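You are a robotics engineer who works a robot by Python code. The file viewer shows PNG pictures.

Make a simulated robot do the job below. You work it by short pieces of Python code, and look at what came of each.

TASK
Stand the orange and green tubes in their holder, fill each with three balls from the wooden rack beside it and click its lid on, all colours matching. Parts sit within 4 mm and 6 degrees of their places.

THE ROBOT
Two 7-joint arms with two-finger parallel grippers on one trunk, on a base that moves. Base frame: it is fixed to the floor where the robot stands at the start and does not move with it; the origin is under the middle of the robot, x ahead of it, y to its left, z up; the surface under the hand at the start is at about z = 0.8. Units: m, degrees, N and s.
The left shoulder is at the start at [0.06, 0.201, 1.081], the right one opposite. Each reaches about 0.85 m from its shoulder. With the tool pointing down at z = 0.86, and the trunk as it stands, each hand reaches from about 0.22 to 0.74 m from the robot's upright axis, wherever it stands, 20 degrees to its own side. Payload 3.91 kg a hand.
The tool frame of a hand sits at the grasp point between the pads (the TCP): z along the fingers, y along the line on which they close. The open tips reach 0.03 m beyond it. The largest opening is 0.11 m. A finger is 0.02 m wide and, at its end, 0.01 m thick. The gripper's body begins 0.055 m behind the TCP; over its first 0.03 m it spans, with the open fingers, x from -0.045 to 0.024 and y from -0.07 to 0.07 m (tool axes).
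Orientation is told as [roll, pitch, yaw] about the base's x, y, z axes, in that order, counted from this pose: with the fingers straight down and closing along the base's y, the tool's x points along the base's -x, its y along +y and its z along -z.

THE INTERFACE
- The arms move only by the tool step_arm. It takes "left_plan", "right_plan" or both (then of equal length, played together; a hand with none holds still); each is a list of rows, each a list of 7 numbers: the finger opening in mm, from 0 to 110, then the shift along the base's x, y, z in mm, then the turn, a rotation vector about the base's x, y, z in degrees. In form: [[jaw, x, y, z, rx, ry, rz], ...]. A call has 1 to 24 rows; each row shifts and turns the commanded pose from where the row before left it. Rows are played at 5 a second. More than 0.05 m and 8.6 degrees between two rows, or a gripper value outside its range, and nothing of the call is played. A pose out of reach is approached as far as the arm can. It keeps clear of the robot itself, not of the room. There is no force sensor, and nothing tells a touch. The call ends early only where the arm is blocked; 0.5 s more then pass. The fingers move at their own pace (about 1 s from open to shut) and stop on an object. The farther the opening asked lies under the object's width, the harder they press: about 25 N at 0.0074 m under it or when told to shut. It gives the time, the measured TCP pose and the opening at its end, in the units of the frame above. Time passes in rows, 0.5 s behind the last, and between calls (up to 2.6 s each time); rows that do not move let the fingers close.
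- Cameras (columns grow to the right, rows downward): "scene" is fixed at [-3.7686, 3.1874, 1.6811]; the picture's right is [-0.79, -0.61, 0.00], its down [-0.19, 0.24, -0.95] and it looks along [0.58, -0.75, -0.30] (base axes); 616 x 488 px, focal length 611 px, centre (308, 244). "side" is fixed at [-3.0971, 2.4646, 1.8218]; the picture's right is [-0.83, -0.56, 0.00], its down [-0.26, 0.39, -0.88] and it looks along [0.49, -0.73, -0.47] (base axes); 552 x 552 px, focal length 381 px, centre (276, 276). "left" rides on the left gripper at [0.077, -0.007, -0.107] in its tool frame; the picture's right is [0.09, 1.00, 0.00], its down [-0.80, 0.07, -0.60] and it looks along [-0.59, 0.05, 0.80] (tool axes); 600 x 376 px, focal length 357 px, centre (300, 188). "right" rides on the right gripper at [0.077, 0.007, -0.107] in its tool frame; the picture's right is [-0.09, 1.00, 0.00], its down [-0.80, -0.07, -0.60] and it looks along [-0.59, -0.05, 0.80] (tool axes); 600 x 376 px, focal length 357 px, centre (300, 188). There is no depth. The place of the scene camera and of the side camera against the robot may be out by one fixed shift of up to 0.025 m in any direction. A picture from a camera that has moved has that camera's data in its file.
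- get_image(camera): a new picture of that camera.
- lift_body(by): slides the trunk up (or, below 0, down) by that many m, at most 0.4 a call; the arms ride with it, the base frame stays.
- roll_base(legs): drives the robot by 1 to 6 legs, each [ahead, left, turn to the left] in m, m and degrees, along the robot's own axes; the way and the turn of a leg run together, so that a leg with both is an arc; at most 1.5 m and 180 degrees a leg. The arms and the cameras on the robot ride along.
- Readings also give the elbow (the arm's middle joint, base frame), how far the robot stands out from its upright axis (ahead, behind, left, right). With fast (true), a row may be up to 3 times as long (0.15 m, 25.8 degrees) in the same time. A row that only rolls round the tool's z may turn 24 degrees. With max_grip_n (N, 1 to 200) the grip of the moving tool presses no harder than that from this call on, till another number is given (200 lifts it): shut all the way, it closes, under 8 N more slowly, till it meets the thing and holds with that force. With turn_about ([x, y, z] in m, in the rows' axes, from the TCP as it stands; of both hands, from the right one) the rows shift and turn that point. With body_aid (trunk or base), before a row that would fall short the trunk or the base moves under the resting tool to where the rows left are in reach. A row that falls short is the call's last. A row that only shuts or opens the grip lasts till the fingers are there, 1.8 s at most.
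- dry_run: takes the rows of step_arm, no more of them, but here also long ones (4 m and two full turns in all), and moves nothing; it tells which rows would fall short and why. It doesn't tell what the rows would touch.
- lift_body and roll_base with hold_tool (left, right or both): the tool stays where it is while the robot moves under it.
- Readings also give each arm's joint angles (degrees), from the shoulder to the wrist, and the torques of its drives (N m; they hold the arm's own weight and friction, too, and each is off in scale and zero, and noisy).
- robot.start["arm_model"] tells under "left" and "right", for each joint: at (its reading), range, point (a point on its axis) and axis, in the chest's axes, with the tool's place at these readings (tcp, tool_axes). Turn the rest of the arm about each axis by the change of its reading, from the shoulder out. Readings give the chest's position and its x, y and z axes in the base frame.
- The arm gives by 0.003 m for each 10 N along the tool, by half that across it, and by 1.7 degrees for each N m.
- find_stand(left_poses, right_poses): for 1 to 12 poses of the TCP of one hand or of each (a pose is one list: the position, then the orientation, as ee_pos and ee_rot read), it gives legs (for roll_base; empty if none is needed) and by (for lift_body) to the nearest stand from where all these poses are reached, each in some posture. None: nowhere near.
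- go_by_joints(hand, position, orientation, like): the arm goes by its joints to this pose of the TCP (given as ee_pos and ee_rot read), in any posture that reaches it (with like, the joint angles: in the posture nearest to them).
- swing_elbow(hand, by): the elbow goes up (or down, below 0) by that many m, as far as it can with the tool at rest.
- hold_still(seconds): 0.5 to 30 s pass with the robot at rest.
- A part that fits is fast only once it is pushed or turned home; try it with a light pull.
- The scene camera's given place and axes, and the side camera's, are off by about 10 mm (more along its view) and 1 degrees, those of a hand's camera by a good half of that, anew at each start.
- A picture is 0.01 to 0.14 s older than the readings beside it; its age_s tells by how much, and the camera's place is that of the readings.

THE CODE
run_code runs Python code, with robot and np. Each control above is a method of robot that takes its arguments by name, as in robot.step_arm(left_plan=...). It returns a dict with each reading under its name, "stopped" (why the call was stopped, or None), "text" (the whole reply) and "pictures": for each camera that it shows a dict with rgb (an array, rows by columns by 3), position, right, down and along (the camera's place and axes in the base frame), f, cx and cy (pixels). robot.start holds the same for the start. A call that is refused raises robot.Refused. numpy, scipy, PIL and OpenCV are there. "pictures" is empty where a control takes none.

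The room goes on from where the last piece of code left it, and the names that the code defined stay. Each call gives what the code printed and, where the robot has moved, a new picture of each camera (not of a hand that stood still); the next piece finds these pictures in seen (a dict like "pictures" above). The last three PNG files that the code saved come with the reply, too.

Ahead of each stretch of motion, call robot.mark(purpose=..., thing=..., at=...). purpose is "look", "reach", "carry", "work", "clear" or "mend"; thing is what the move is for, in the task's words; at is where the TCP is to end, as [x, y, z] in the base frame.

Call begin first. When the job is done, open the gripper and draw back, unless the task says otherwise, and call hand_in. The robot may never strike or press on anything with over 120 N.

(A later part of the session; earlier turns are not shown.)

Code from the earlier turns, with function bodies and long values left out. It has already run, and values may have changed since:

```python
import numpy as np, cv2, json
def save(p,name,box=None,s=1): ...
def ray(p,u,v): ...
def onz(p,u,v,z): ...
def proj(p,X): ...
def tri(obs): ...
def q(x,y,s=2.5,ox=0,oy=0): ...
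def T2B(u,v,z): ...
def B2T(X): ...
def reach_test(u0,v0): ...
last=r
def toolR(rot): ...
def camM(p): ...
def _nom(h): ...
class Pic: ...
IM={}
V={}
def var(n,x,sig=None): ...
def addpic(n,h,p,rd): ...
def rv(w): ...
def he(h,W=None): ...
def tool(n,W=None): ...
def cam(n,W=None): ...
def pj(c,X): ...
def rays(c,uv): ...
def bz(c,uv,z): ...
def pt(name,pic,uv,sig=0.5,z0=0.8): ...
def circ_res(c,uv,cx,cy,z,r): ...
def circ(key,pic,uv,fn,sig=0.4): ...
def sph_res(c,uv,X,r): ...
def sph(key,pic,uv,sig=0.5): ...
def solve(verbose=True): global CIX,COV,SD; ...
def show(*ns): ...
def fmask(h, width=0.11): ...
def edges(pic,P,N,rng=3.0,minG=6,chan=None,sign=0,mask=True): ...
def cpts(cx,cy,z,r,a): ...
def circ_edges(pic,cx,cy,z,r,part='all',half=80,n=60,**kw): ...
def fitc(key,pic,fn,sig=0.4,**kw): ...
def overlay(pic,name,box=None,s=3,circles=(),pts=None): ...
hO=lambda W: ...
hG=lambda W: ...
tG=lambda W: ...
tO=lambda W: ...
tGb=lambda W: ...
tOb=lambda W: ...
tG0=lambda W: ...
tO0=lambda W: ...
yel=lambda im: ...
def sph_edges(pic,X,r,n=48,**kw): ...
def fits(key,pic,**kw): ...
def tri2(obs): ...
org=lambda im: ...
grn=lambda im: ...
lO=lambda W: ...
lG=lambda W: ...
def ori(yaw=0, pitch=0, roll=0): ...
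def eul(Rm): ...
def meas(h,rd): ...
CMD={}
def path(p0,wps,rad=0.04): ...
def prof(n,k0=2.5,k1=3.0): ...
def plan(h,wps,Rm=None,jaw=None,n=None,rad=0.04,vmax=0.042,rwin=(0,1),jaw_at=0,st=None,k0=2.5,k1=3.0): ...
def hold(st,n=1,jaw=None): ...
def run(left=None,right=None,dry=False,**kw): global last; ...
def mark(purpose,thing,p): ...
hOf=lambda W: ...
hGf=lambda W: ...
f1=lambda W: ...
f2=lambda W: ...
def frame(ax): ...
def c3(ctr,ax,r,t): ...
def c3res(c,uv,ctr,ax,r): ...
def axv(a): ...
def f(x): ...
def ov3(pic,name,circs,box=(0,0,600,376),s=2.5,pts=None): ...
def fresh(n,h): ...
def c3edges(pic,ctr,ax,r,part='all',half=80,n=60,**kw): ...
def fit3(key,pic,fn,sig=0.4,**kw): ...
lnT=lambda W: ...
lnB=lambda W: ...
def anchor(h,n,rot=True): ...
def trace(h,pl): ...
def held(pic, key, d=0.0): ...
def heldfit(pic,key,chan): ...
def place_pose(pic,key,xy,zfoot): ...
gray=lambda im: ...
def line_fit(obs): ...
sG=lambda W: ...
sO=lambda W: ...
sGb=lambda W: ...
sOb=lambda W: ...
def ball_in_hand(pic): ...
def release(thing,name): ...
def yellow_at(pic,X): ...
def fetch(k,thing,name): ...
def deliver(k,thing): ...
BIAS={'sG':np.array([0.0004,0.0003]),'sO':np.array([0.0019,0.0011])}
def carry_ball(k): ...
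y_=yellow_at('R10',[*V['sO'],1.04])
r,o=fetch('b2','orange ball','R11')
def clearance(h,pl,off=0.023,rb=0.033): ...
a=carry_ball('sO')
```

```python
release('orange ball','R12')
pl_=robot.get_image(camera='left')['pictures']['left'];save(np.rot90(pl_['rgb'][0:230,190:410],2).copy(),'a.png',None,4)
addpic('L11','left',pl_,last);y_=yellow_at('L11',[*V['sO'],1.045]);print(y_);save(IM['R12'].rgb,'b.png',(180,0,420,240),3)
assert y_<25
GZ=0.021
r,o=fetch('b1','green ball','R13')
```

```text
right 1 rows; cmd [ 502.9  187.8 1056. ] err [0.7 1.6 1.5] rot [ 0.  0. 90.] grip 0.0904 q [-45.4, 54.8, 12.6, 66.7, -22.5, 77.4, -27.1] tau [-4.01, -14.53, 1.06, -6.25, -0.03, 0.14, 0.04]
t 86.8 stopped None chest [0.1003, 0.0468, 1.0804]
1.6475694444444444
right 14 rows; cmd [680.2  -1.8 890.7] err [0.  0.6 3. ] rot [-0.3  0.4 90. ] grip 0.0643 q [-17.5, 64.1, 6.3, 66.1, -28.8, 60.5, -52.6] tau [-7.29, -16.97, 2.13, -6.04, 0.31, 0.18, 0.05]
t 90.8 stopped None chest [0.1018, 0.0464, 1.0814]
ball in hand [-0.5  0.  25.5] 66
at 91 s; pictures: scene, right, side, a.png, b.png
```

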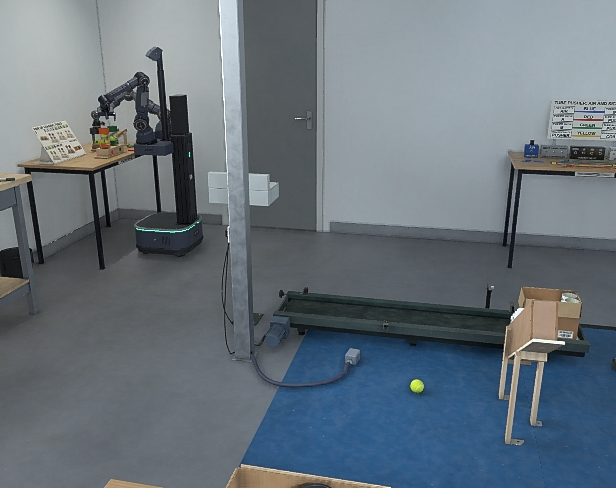

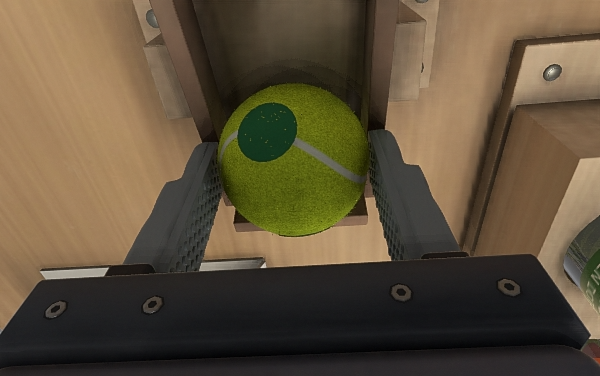

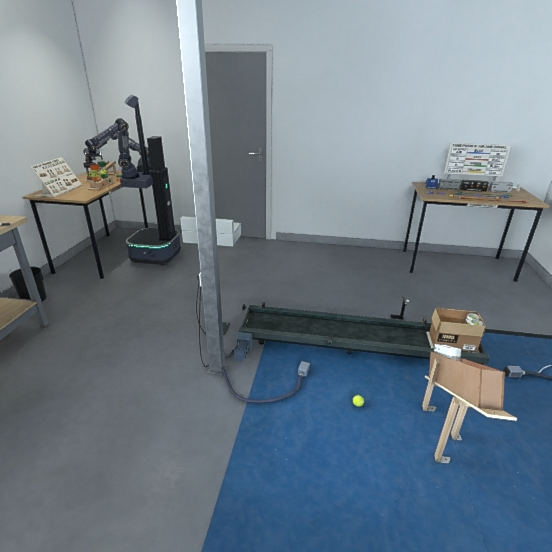

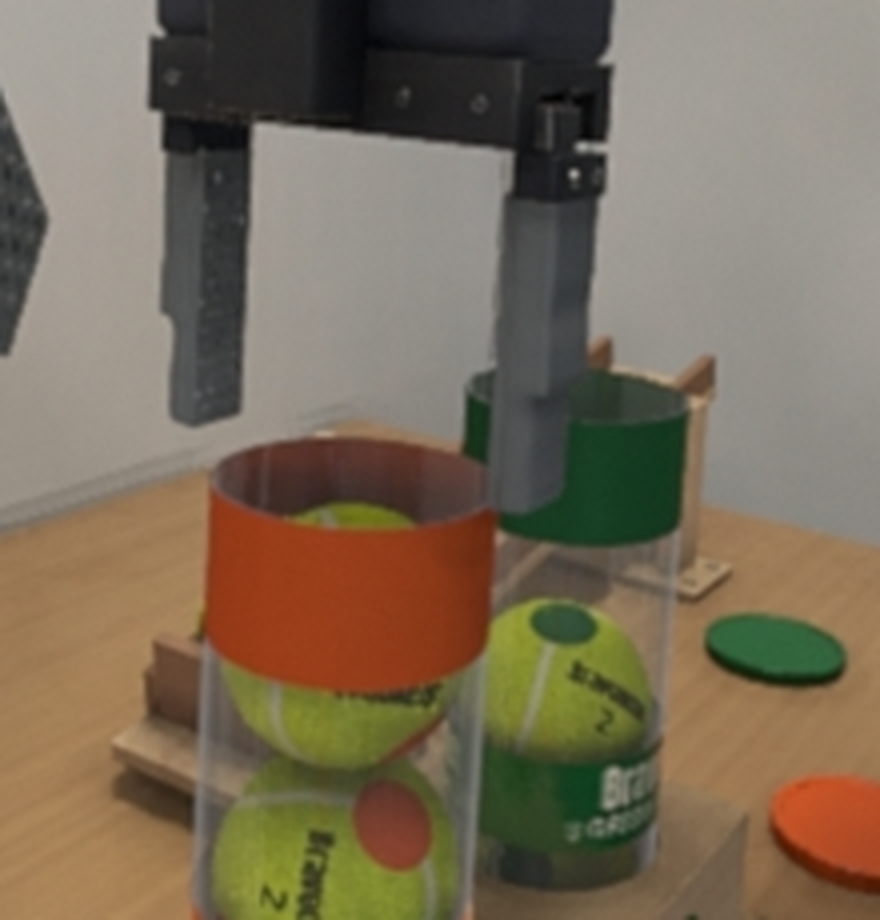

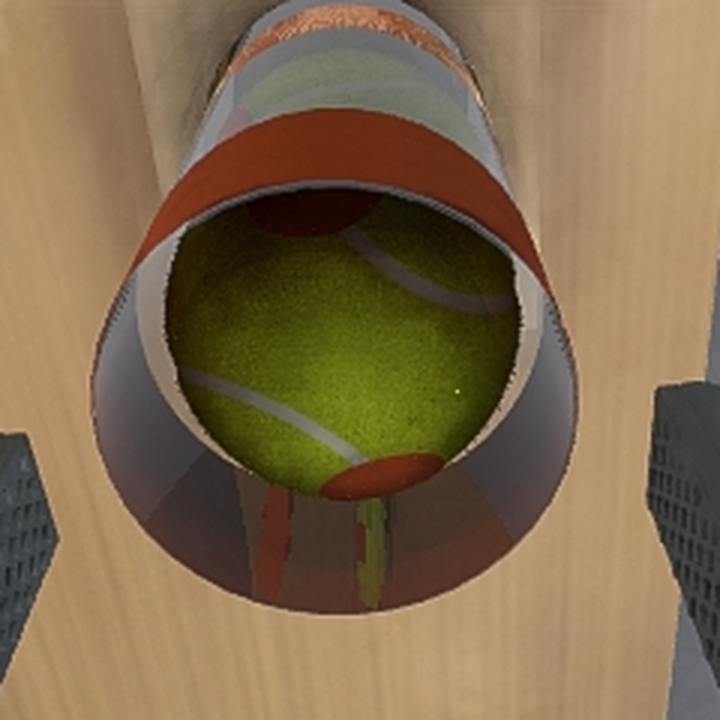

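```python
def carry_ball(k):
    p=CMD['right']['p'];xy=V[k]-BIAS[k]*0.7-(CMD['right']['R']@np.array([o[0]+0.001,0,0]))[:2]
    return plan('right',[(p[0],p[1],1.115),(*xy,1.13),(*xy,1.056)],rad=[0.09,0.055],vmax=0.044,k1=3.5)
a=carry_ball('sG')
for p_,_ in trace('right',a): print(np.round(p_,3),end=' ')
print([float(c_[0]) for c_ in clearance('right',a,off=0.026) if c_[1]=='sG'][::3])
r=deliver('sG','green ball')
```

```text
[ 0.68  -0.002  0.904] [ 0.68  -0.002  0.94 ] [ 0.68  -0.002  0.983] [ 0.68  -0.002  1.027] [0.673 0.001 1.07 ] [0.649 0.01  1.104] [0.611 0.024 1.12 ] [0.57  0.039 1.124] [0.53  0.053 1.122] [0.508 0.062 1.093] [0.506 0.062 1.066] [0.506 0.062 1.056] [115.2, 115.2, 115.2, 115.2, 115.2, 115.2, 115.2, 115.1, 115.1, 110.8, 109.6, 99.3, 95.0, 79.3, 71.1, 56.4, 49.8, 42.4, 42.1, 28.9, 23.5, 12.4, 7.0, 4.7]
clear 4.4
right 12 rows; cmd [ 505.9   62.2 1056. ] err [0.2 1.5 1.9] rot [-0.3  0.4 90. ] grip 0.0643 q [-34.9, 37.9, 11.7, 89.5, -23.1, 69.5, -33.5] tau [-4.29, -12.46, 1.38, -6.46, -0.08, 0.09, 0.12]
t 93.6 stopped None chest [0.1013, 0.0464, 1.0814]
at 94 s; pictures: scene, right, side, a.png
```

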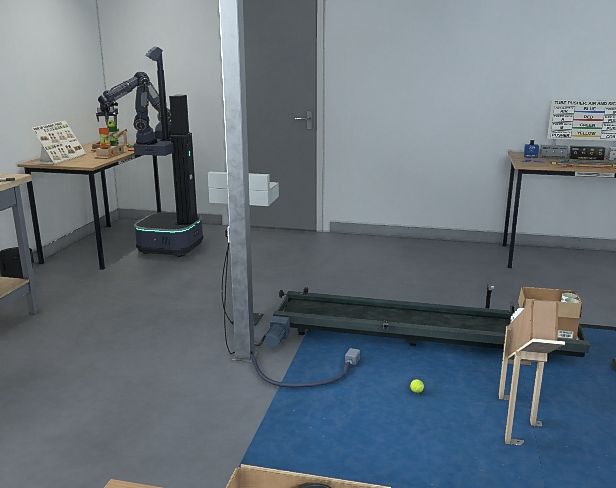

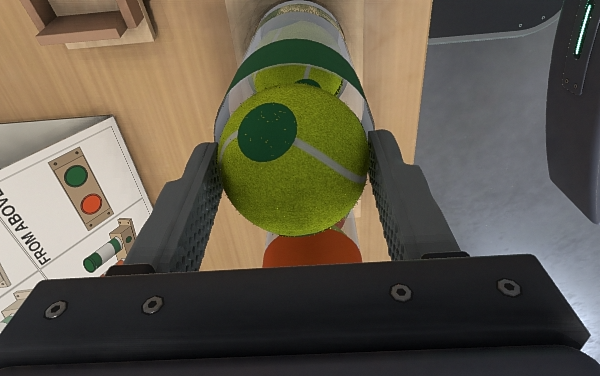

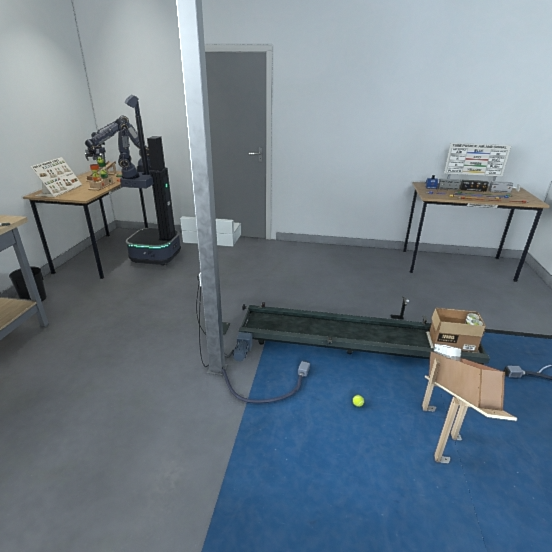

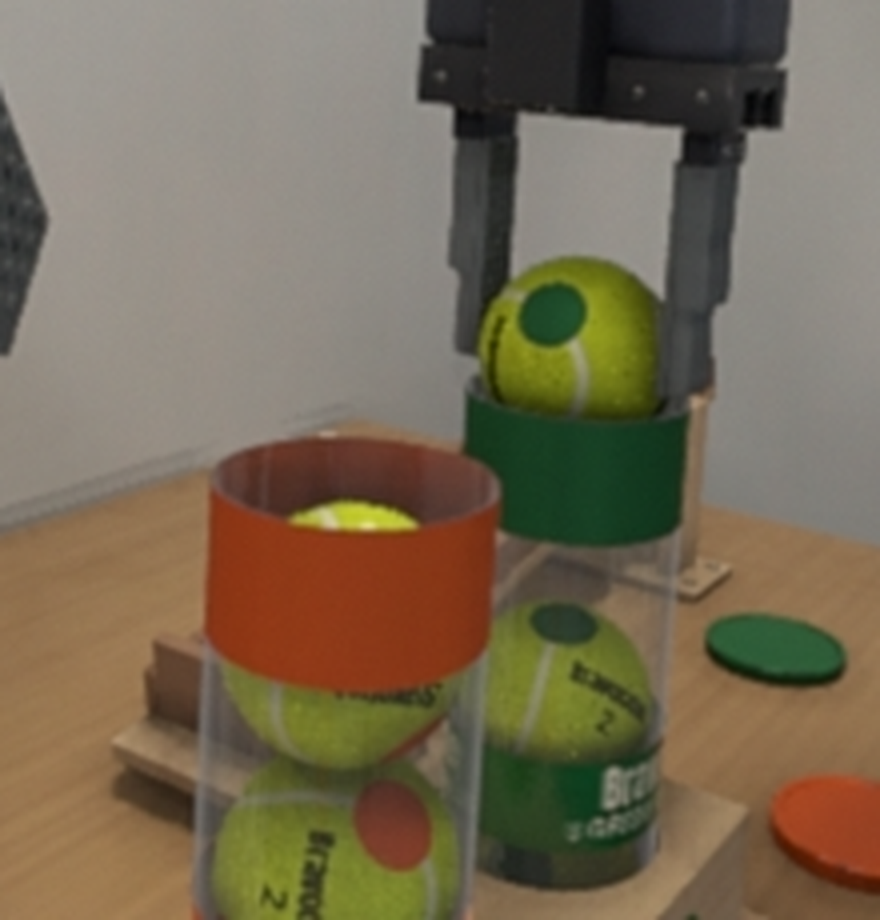

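```python
mark('clear','green ball',CMD['right']['p'])
r=run(right=hold(CMD['right'],1,jaw=102));fresh('R14','right')
pl_=robot.get_image(camera='left')['pictures']['left'];addpic('L12','left',pl_,last)
save(np.rot90(pl_['rgb'][0:230,190:410],2).copy(),'a.png',None,4)
var('sG2',V['sG']);var('sO2',V['sO'])
def rimf(k): return (lambda W:(*W[k],W['zs'][0],W['tube'][1])),(lambda W:(*W[k],W['zs'][0]-W['tube'][0]+W['zb'][0],W['tube'][1]))
sG2,sG2b=rimf('sG2');sO2,sO2b=rimf('sO2')
var('zl0',[0.7985])
lG0=lambda W:(*W['lG'],W['zl0'][0],W['lid'][1]);lO0=lambda W:(*W['lO'],W['zl0'][0],W['lid'][1])
for g_ in(5,3,2):
    print(fitc('sG2','R14',sG2,rng=g_),fitc('sG2b','R14',sG2b,part='near',half=60,chan=grn,sign=-1,rng=g_),fitc('sO2','R12',sO2,rng=g_),fitc('sO2b','R12',sO2b,part='near',half=60,chan=org,sign=-1,rng=g_),
      fitc('lG','R5',lG,part='far',half=88,chan=grn,sign=-1,rng=g_),fitc('lO','R5',lO,part='far',half=88,chan=org,sign=-1,rng=g_),
      [fitc('lG0',p_,lG0,part='near',half=60,chan=gray,sign=1,rng=min(g_,3)) for p_ in('R3','R2','R5','R0')],[fitc('lO0',p_,lO0,part='near',half=60,chan=gray,sign=1,rng=min(g_,3)) for p_ in('R3','R2','R5','R7')]);solve()
show('sG2','sO2','zs','lid','zl0','zt','lG','lO','heright')
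overlay('R3','b.png',(420,50,600,280),7,[lG(V),lG0(V),lO(V),lO0(V)]);save(IM['R5'].rgb,'c.png',(430,0,600,250),6)
```

```text
right 1 rows; cmd [ 505.9   62.2 1056. ] err [-0.3  1.3  2.7] rot [-0.1  0.  90. ] grip 0.1025 q [-34.7, 37.9, 11.8, 89.4, -22.9, 69.5, -33.7] tau [-4.09, -11.1, 0.56, -6.64, 0.05, 0.18, 0.07]
t 94.5 stopped None chest [0.1004, 0.0477, 1.081]
60 30 59 30 22 16 [30, 30, 15, 30] [29, 13, 30, 20]
large residuals [(('b2', 'R0'), 1.7), (('hGf', 'R1'), 1.7)]
60 30 60 30 22 16 [30, 30, 15, 30] [29, 13, 30, 20]
large residuals [(('b2', 'R0'), 1.7), (('hGf', 'R1'), 1.7)]
57 30 58 30 22 16 [30, 30, 15, 30] [29, 13, 30, 20]
large residuals [(('b2', 'R0'), 1.7), (('hGf', 'R1'), 1.7)]
sG2 [505.2  62.2] +- [0.6 0.7]
sO2 [505.3 186.9] +- [0.6 0.7]
zs [1021.] +- [0.6]
lid [808.7  38.8] +- [0.7 0.1]
zl0 [800.2] +- [0.7]
zt [799.] +- [1.2]
lG [ 543.2 -278.8] +- [0.4 0.4]
lO [ 447.2 -123.1] +- [0.4 0.4]
heright [ 5.8  3.4 -1.7  5.8  1.4 -2.5] +- [0.4 0.3 0.6 1.1 1.2 1.2]
at 95 s; pictures: scene, right, side, a.png, b.png, c.png
```

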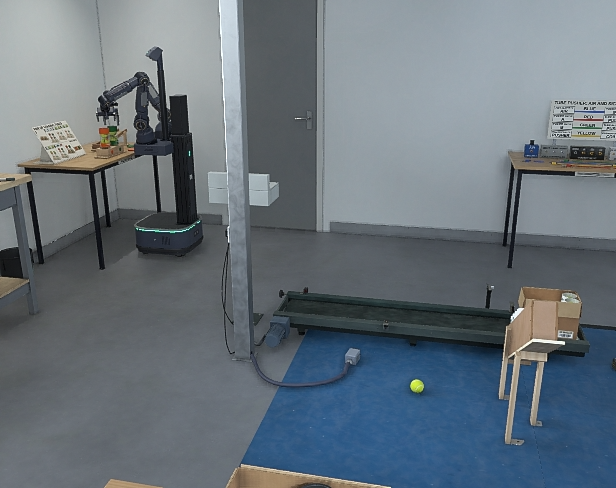

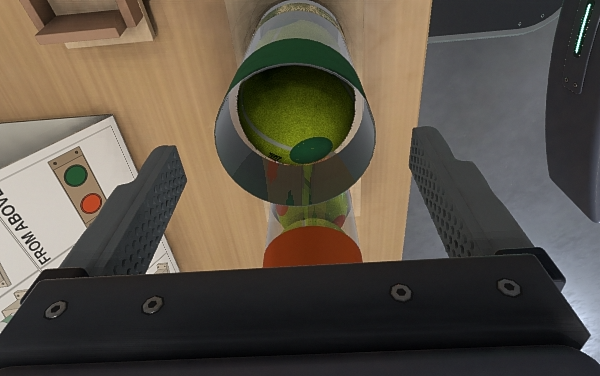

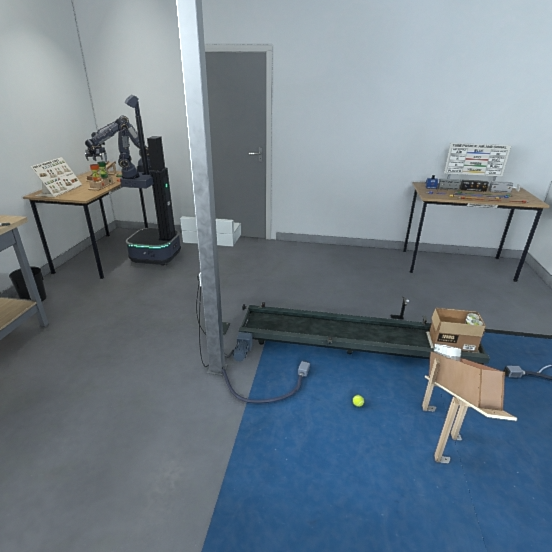

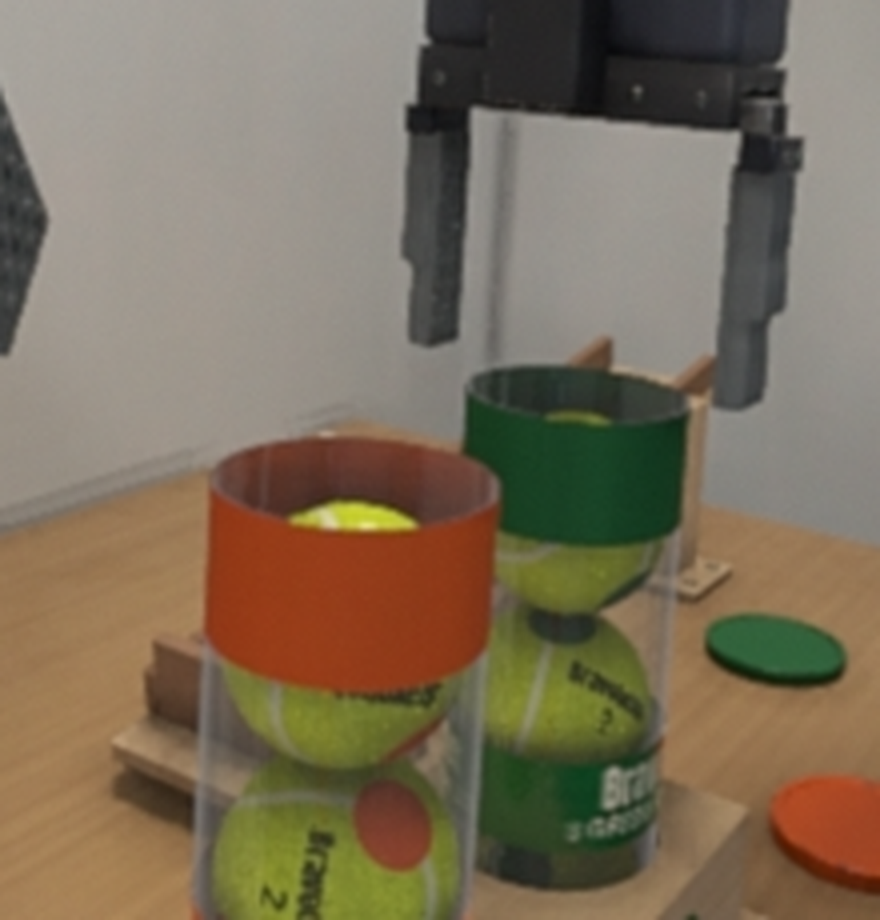

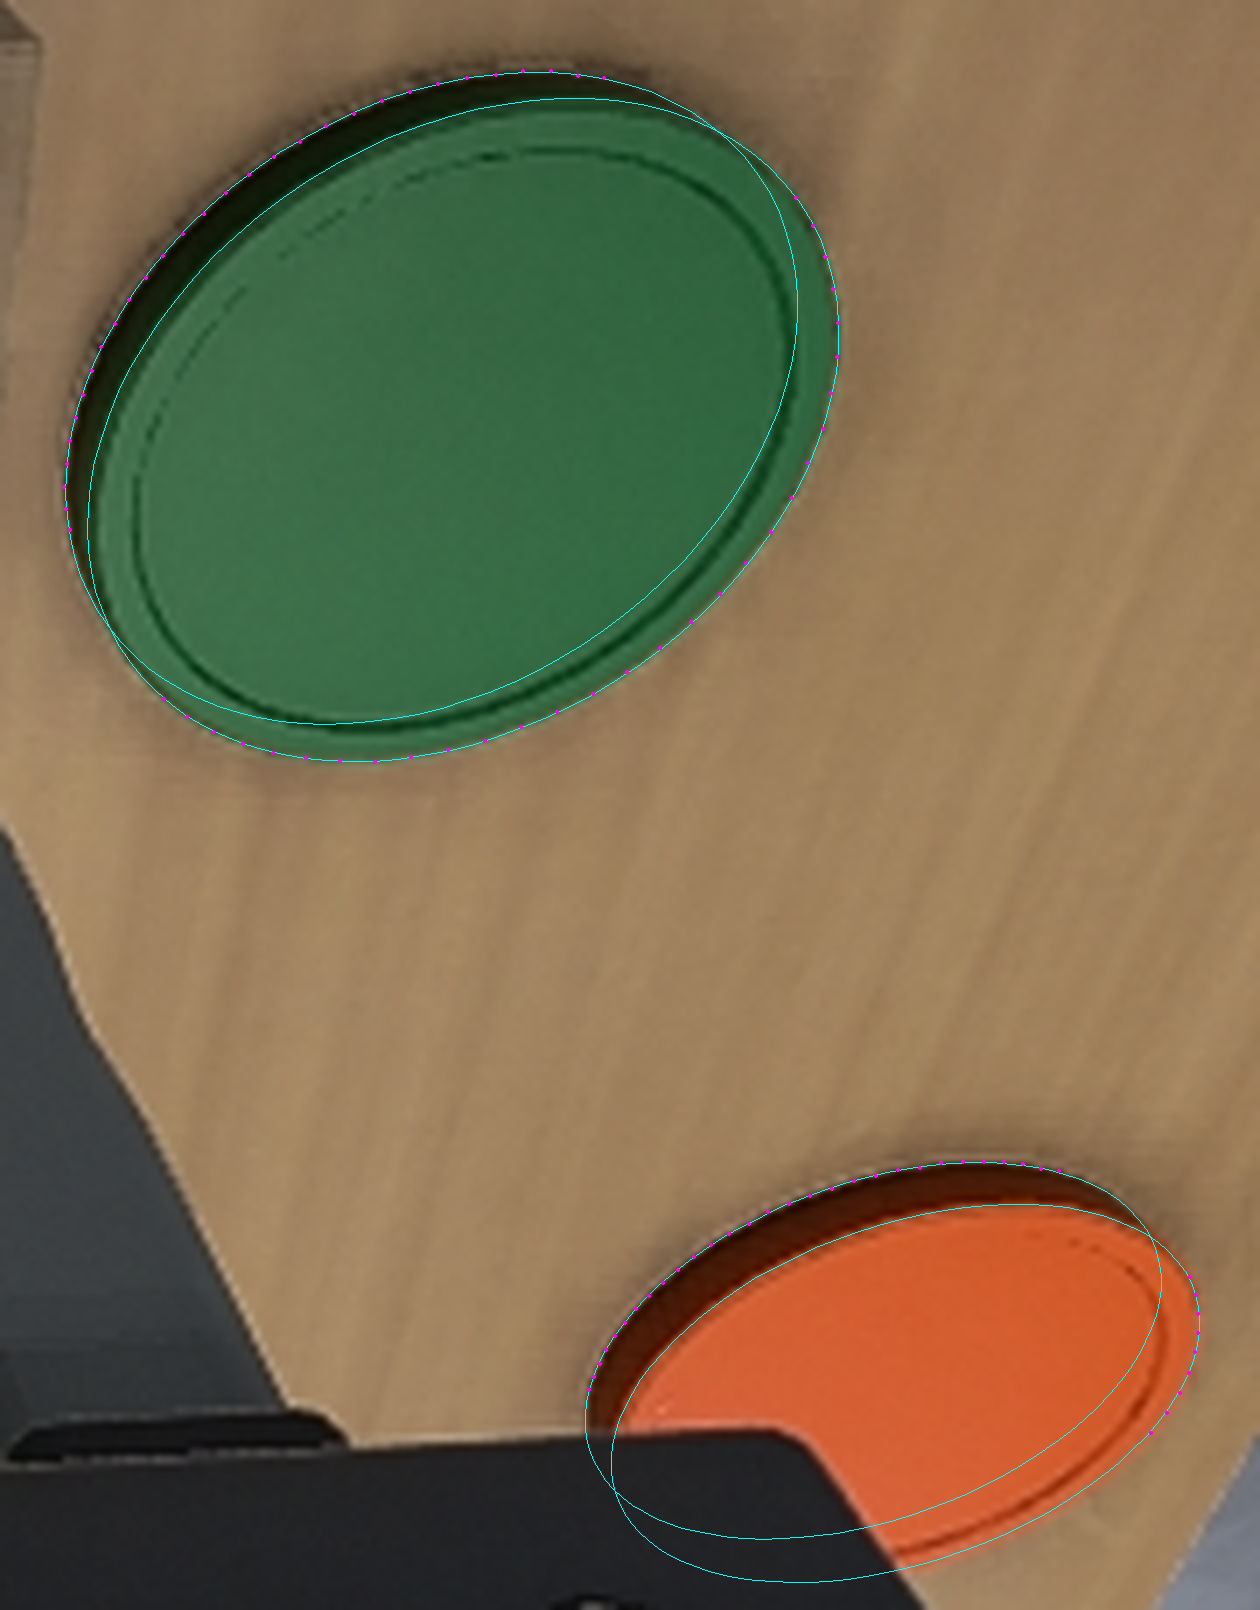

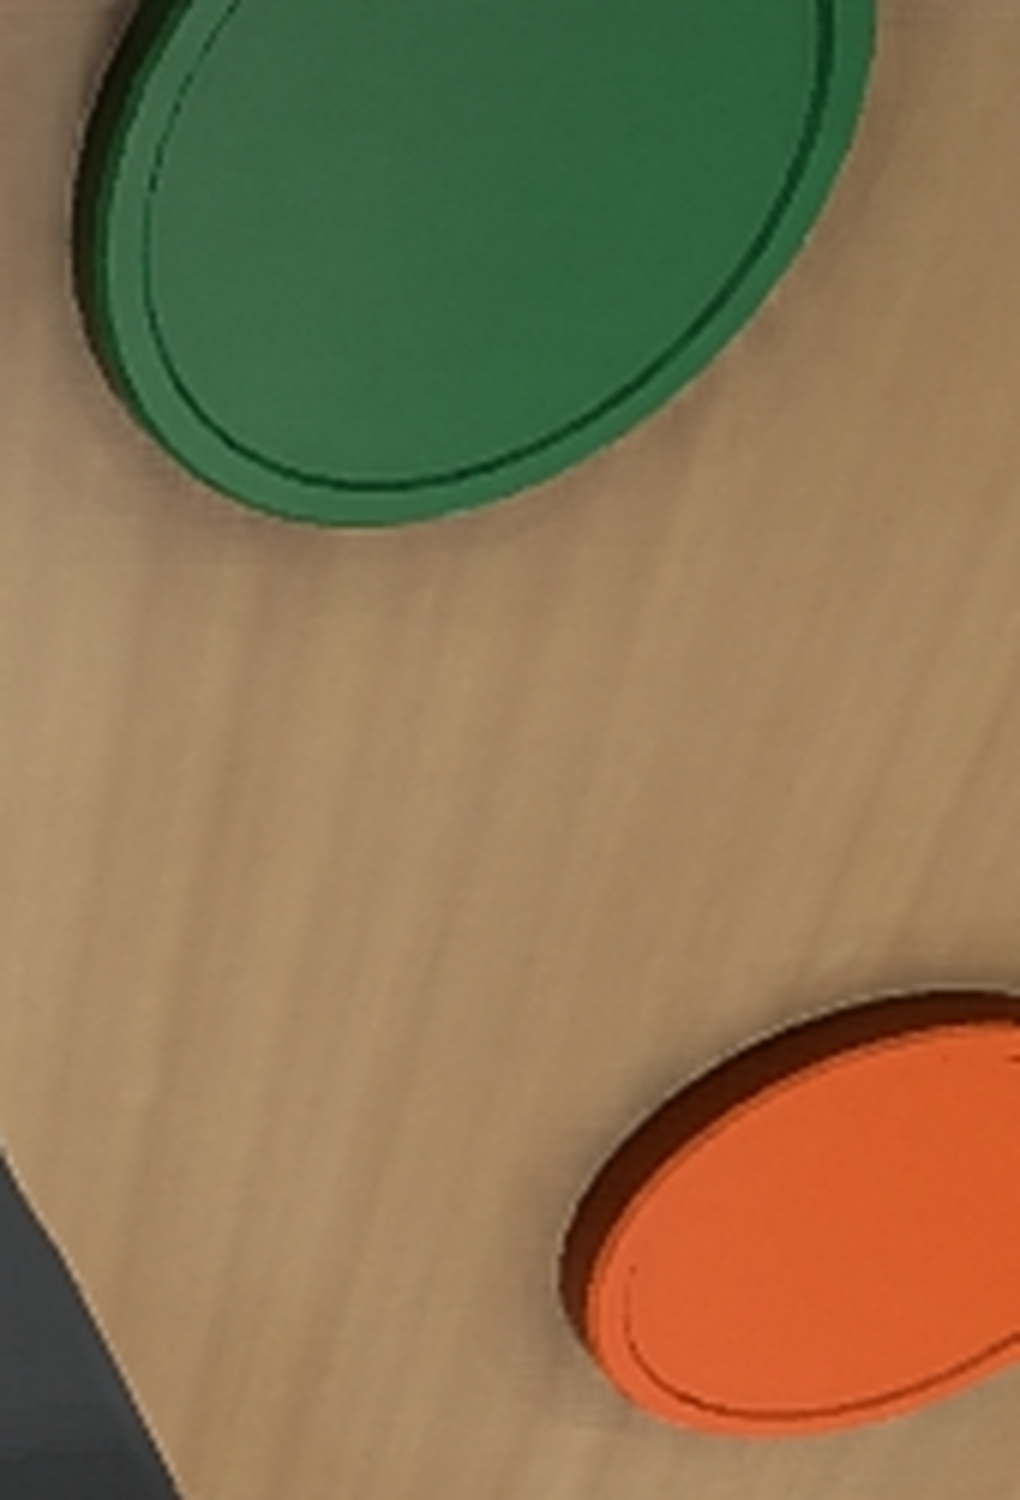

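```python
anchor('right','R14',rot=False)
p=CMD['right']['p'];print(p)
a=plan('right',[(p[0],p[1],1.09),(*V['lO'],1.06),(*V['lO'],0.87)],ori(90),rad=[0.03,0.10],vmax=0.045,k0=2,k1=3.5)
for p_,_ in trace('right',a): print(np.round(p_,3),end=' ')
run(right=a,dry=True)
mark('reach','orange lid',[*V['lO'],0.8315])
r=run(right=a)
fresh('R15','right')
for g_ in(7,3,2):
    print(fitc('lO','R15',lO,part='far',half=88,chan=org,sign=-1,rng=g_),fitc('lO0','R15',lO0,part='near',half=60,chan=gray,sign=1,rng=g_));solve()
show('lO','lid','zl0','dR15','heright');print(tool('R15')[1],eul(tool('R15')[0]))
overlay('R15','a.png',(180,0,420,240),5,[lO(V),lO0(V)])
```

```text
[0.5057 0.0633 1.0584]
[0.505 0.061 1.074] [0.495 0.029 1.085] [ 0.483 -0.01   1.078] [ 0.471 -0.048  1.071] [ 0.459 -0.084  1.054] [ 0.451 -0.11   1.023] [ 0.448 -0.122  0.984] [ 0.447 -0.123  0.942] [ 0.447 -0.123  0.905] [ 0.447 -0.123  0.879] [ 0.447 -0.123  0.87 ] 11 rows: every row is in reach
right 11 rows; cmd [ 447.2 -123.1  870. ] err [ 2.3  1.1 -2.5] rot [-0.1  0.  90.1] grip 0.1025 q [-17.5, 37.7, -4.0, 127.6, -42.1, 25.8, -35.8] tau [-4.61, -9.99, 0.43, -2.65, 0.01, 0.12, 0.1]
t 97.1 stopped None chest [0.1006, 0.0473, 1.081]
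30 2
large residuals [(('b2', 'R0'), 1.7), (('hGf', 'R1'), 1.7)]
30 2
large residuals [(('b2', 'R0'), 1.7), (('hGf', 'R1'), 1.7)]
30 1
large residuals [(('b2', 'R0'), 1.7), (('hGf', 'R1'), 1.7)]
lO [ 446.9 -122.9] +- [0.3 0.3]
lid [808.8  38.8] +- [0.7 0.1]
zl0 [800.3] +- [0.7]
dR15 [ 0.9 -0.7 -0.3 -0.5 -0.6  0. ] +- [0.3 0.4 0.5 1.8 1.8 1.8]
heright [ 6.   3.4 -1.8  5.6  1.4 -2.2] +- [0.4 0.3 0.6 1.1 1.2 1.2]
[ 0.4498 -0.1231  0.8673] [-0.103   0.0154 90.0897]
at 97 s; pictures: scene, right, side, a.png
```

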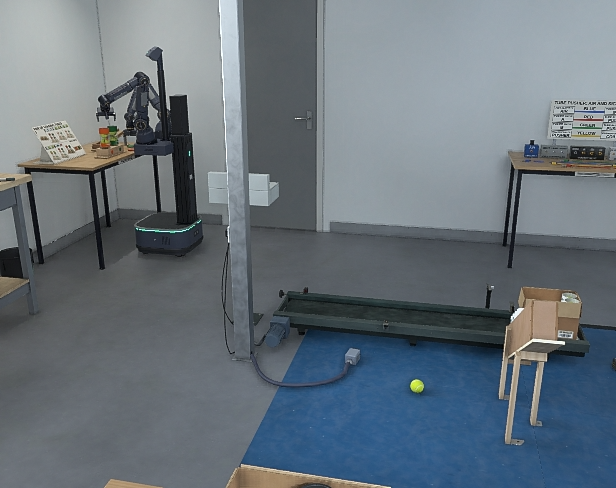

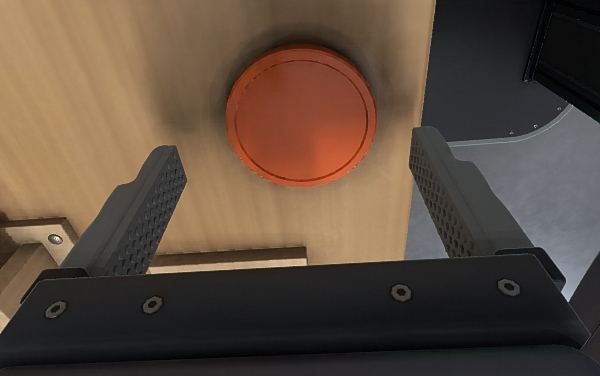

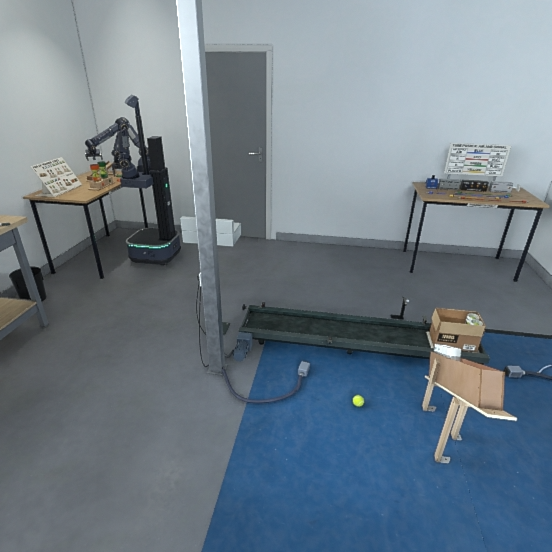

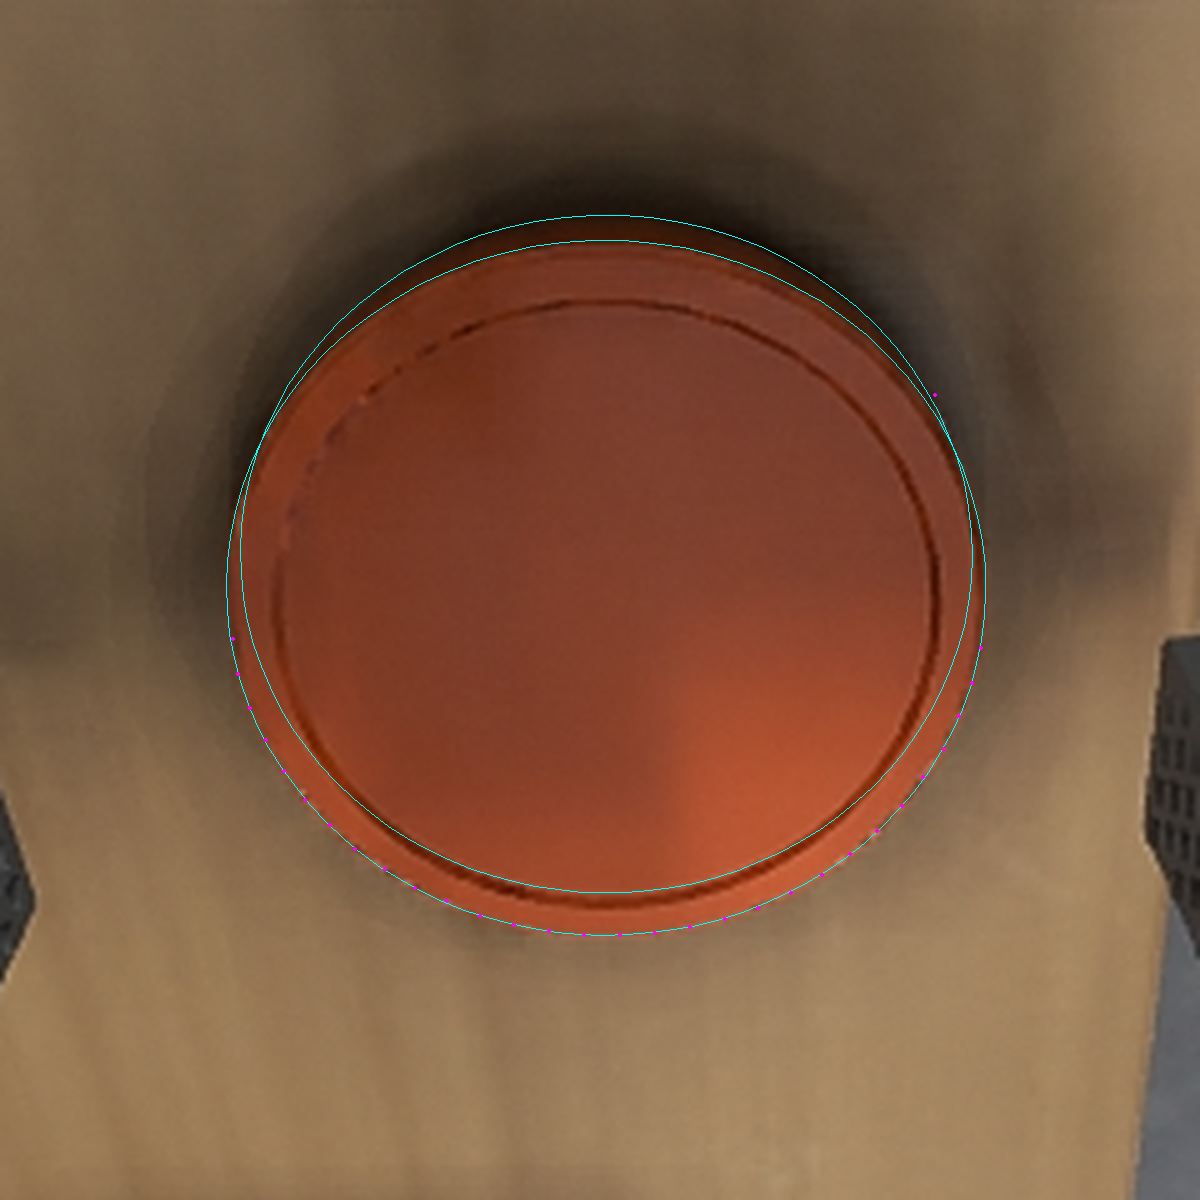

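```python
show('fing')
anchor('right','R15')
g=np.array([*V['lO'],V['zl0'][0]+V['fing'][2]+0.0012])
a=plan('right',[g],ori(90),n=4,k0=1.5,k1=2.5);b=hold(a[1],3,jaw=66)
r=run(right=(a[0]+b[0],b[1]));fresh('R16','right')
save(IM['R16'].rgb,'a.png',(160,40,440,280),5)
```

```text
fing [ 9.5 55.6 29.5] +- [0.1 0.2 0.6]
right 7 rows; cmd [ 446.9 -122.9  831. ] err [-2.8  0.2  0.7] rot [ 0.   0.1 90. ] grip 0.081 q [-20.3, 45.0, -9.7, 127.7, -46.8, 17.6, -30.9] tau [-4.23, -9.67, -0.23, -2.18, 0.05, 0.25, 0.0]
t 99.4 stopped None chest [0.1006, 0.0473, 1.081]
at 99 s; pictures: scene, right, side, a.png
```

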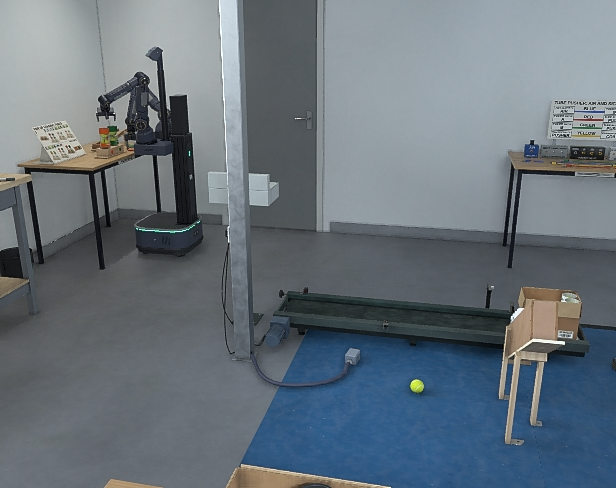

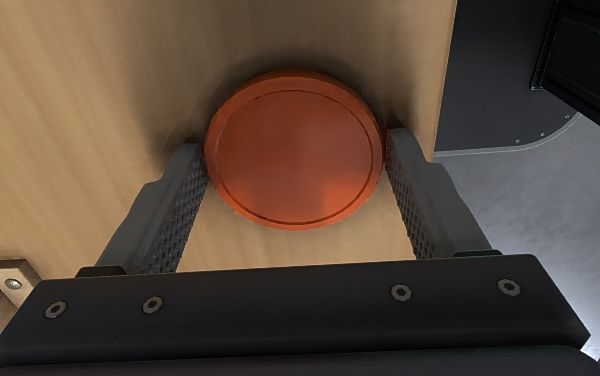

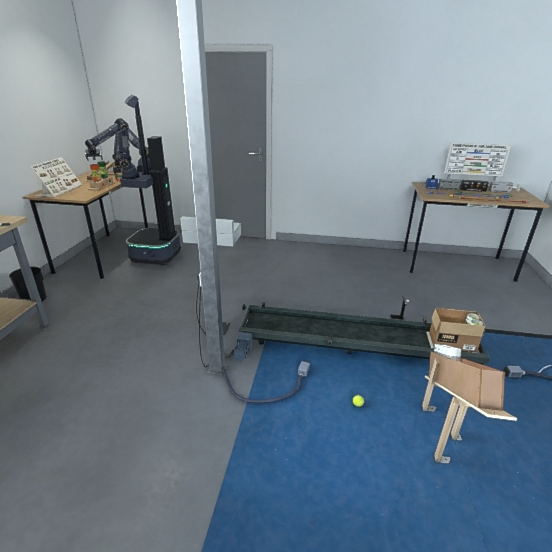

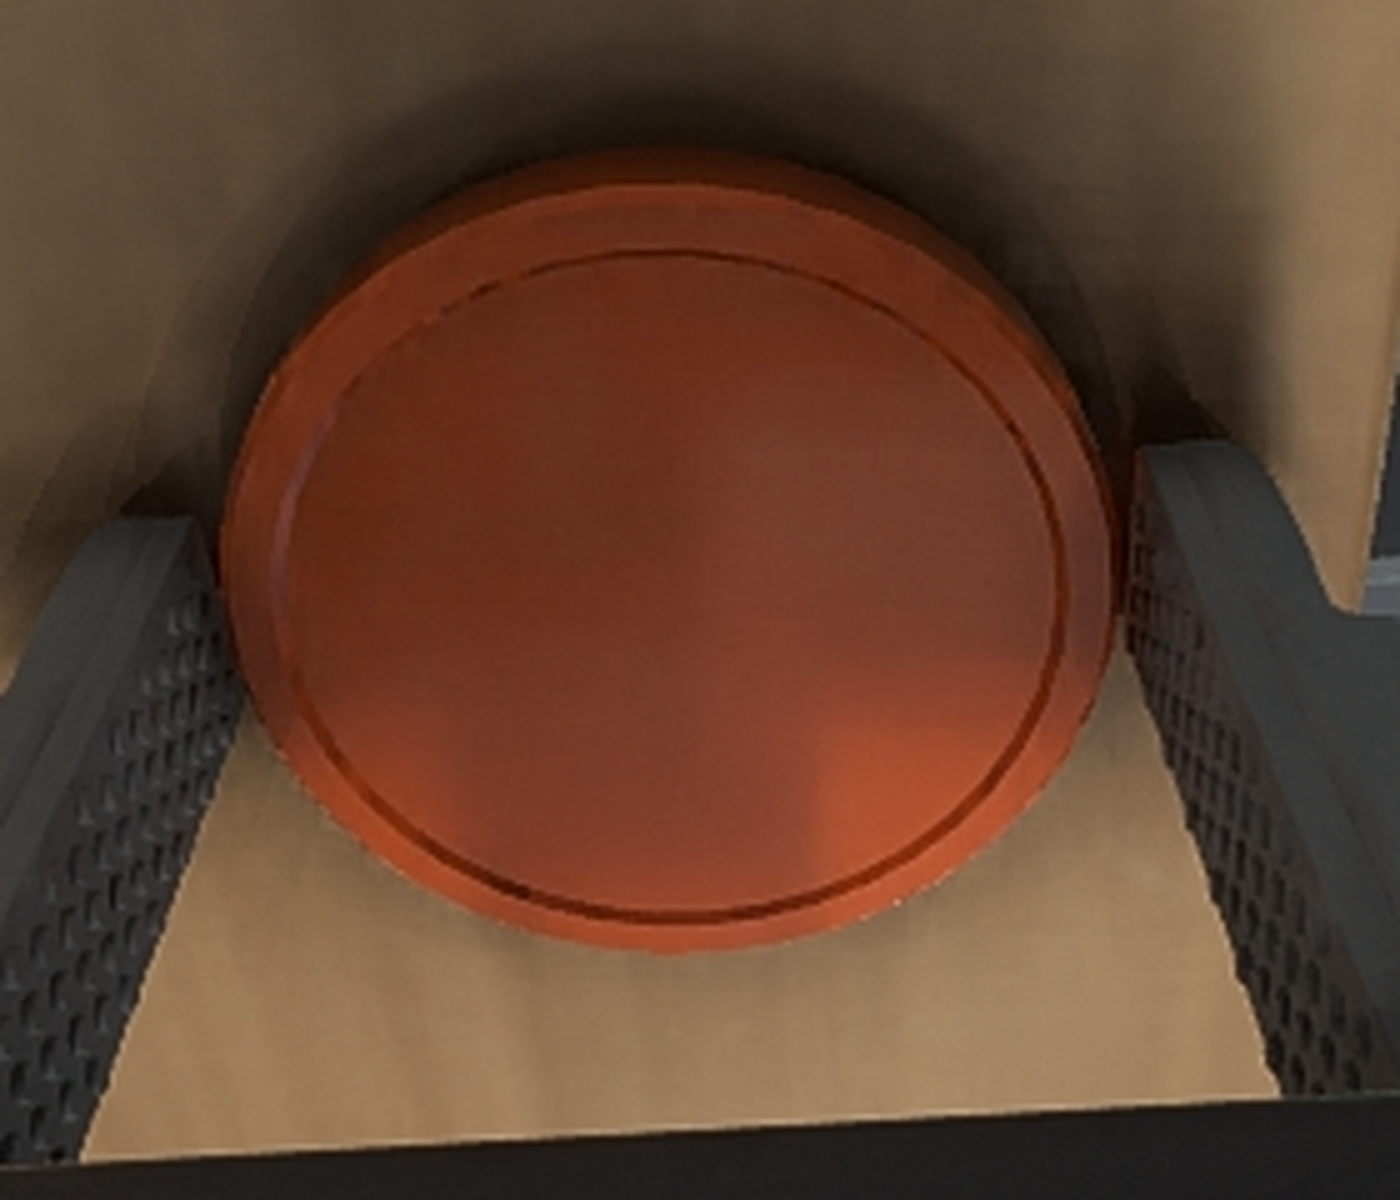

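```python
r=robot.hold_still(seconds=0.5);last=r;print(r['right_grip_width'],meas('right',r)[0],r['right_joint torques'])
fresh('R17','right')
def lidfit(pic,key,chan,x0=None):
    # lid in the tool frame: centre of the top rim (3), slopes (2)
    if key not in V: var(key,x0 if x0 is not None else [0,0,0.0225,0,0],[.004,.002,.003,.03,.02])
    hf=held(pic,key)
    fT=lambda W:(*hf(W),W['lid'][1])
    def f0(W): c_,a_=hf(W);return c_-a_*(W['lid'][0]-W['zl0'][0]),a_,W['lid'][1]
    for g_ in(6,3,1.5):
        n=(fit3(key+'T',pic,fT,part='far',half=85,chan=chan,sign=-1,rng=g_,minG=3,mask=False),fit3(key+'0',pic,f0,part='near',half=65,chan=chan,sign=-1,rng=g_,minG=2,mask=False))
        solve(False)
    print(n);return fT,f0
fT,f0=lidfit('R17','inLO',org);show('inLO');print(fT(V),tool('R17')[1])
overlay('R17','a.png',(160,40,440,280),5,pts=[tool('R17')[1]+tool('R17')[0]@np.array([x_,y_*r['right_grip_width']/2,0.0295]) for x_ in(-.0095,.0095) for y_ in(-1,1)])
```

```text
0.081 [ 0.4441 -0.1227  0.8317] [-4.96, -9.94, 0.33, -2.27, 0.04, 0.13, 0.04]
(30, 26)
inLO [ -0.9   0.1  23.3 -13.7  -3.4] +- [0.3 0.2 0.7 8.  7.4]
(array([ 0.4445, -0.1227,  0.8082]), array([-0.0039, -0.0121,  0.9999]), np.float64(0.0387946092544585)) [ 0.4446 -0.1236  0.8315]
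at 100 s; pictures: scene, side, a.png
```

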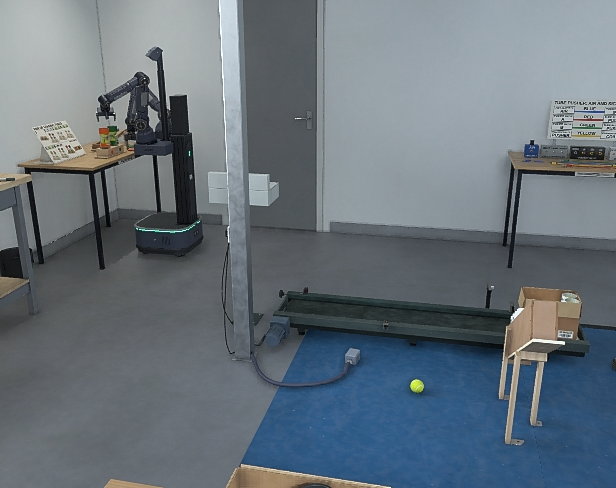

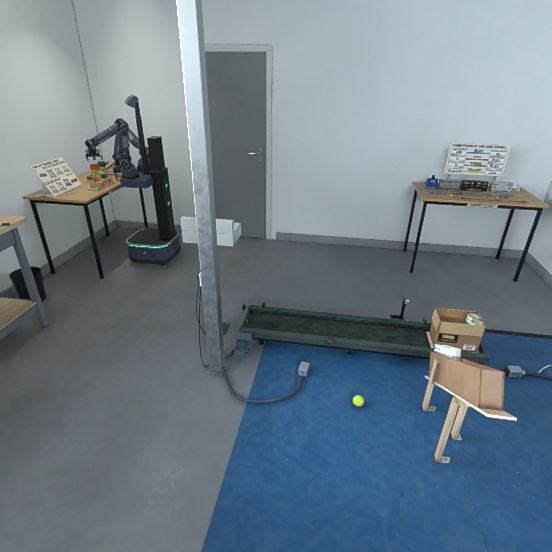

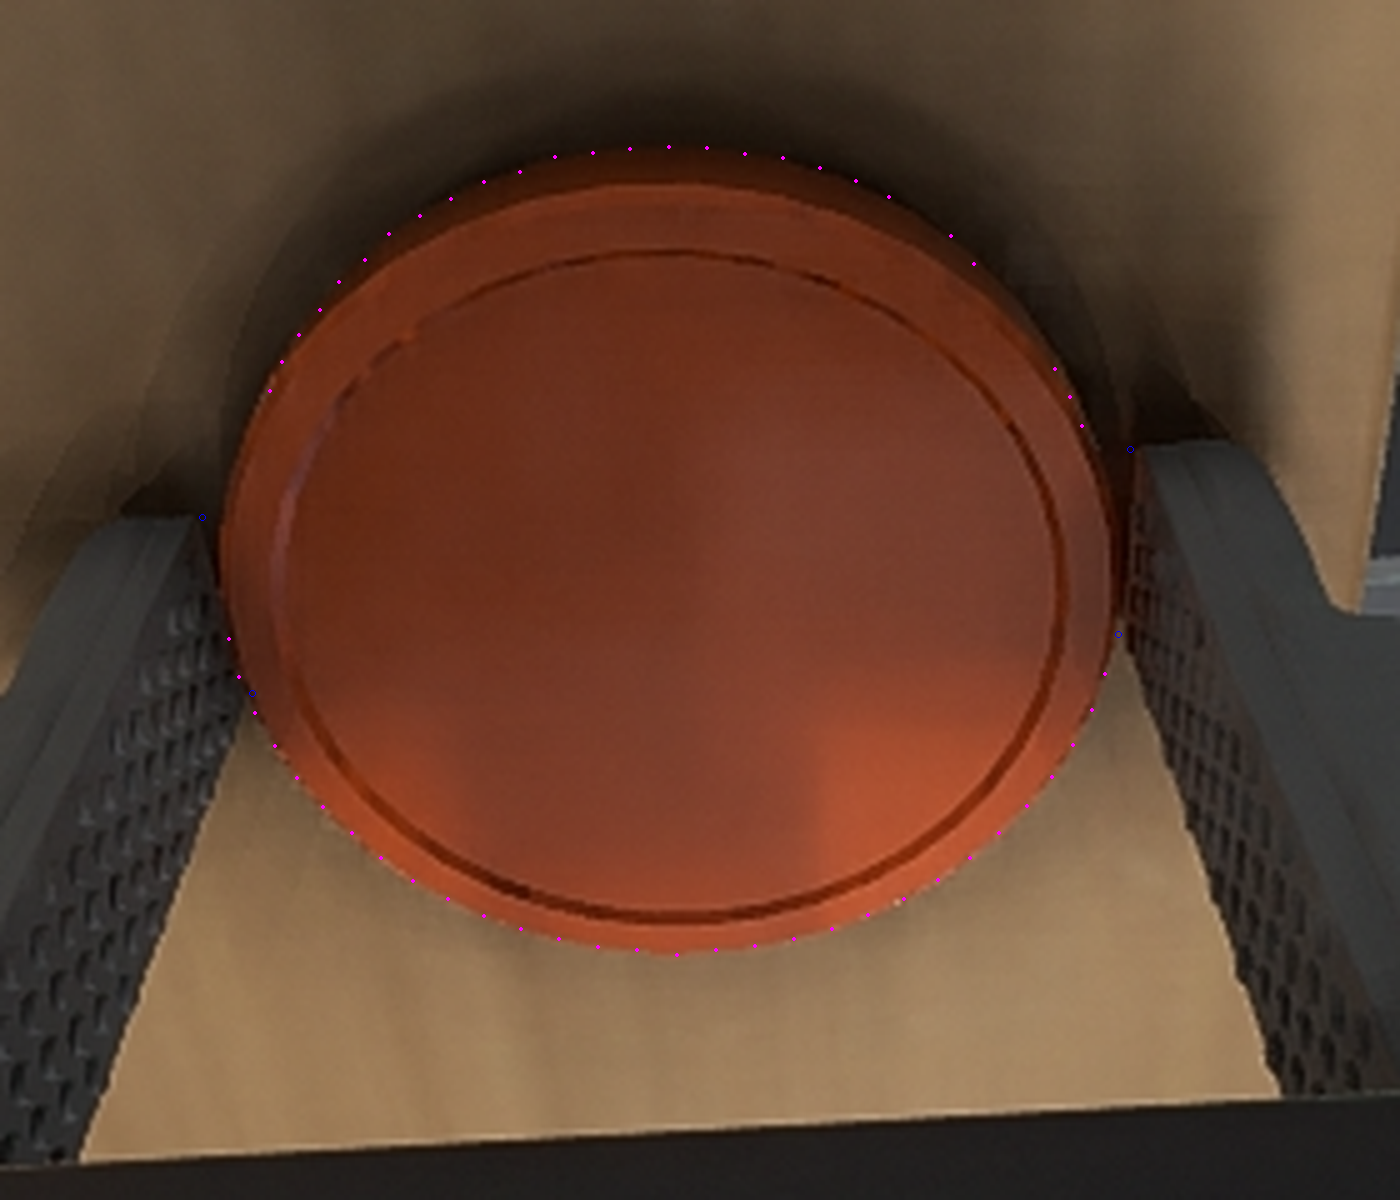

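```python
anchor('right','R17',rot=False)
p=CMD['right']['p'];xy=V['sO2']-np.array([0.002,0.0018])
a=plan('right',[(p[0],p[1],1.10),(*xy,1.10),(*xy,1.064)],rad=[0.09,0.035],vmax=0.044,k0=3,k1=3.5)
for p_,_ in trace('right',a): print(np.round(p_,3),end=' ')
mark('carry','orange lid',[*V['sO2'],1.046])
r=run(right=a)
fresh('R18','right')
pl_=robot.get_image(camera='left')['pictures']['left'];addpic('L13','left',pl_,last)
save(np.rot90(pl_['rgb'][40:190,250:400],2).copy(),'a.png',None,7)
save(IM['R18'].rgb,'b.png',(160,0,440,260),5)
```

```text
[ 0.445 -0.124  0.842] [ 0.445 -0.124  0.872] [ 0.445 -0.124  0.912] [ 0.445 -0.124  0.954] [ 0.445 -0.124  0.996] [ 0.445 -0.121  1.037] [ 0.448 -0.104  1.075] [ 0.455 -0.069  1.096] [ 0.463 -0.029  1.1  ] [0.471 0.013 1.1  ] [0.478 0.054 1.1  ] [0.486 0.095 1.1  ] [0.494 0.136 1.1  ] [0.501 0.172 1.095] [0.503 0.184 1.073] [0.503 0.185 1.064] right 16 rows; cmd [ 503.3  185.  1064. ] err [ 0.8 -0.1  0. ] rot [ 0.   0.2 90. ] grip 0.081 q [-43.8, 54.1, 15.5, 67.0, -24.5, 78.3, -26.1] tau [-4.05, -15.82, 1.46, -6.42, 0.02, 0.12, 0.12]
t 103.5 stopped None chest [0.1003, 0.048, 1.081]
at 103 s; pictures: scene, right, side, a.png, b.png
```

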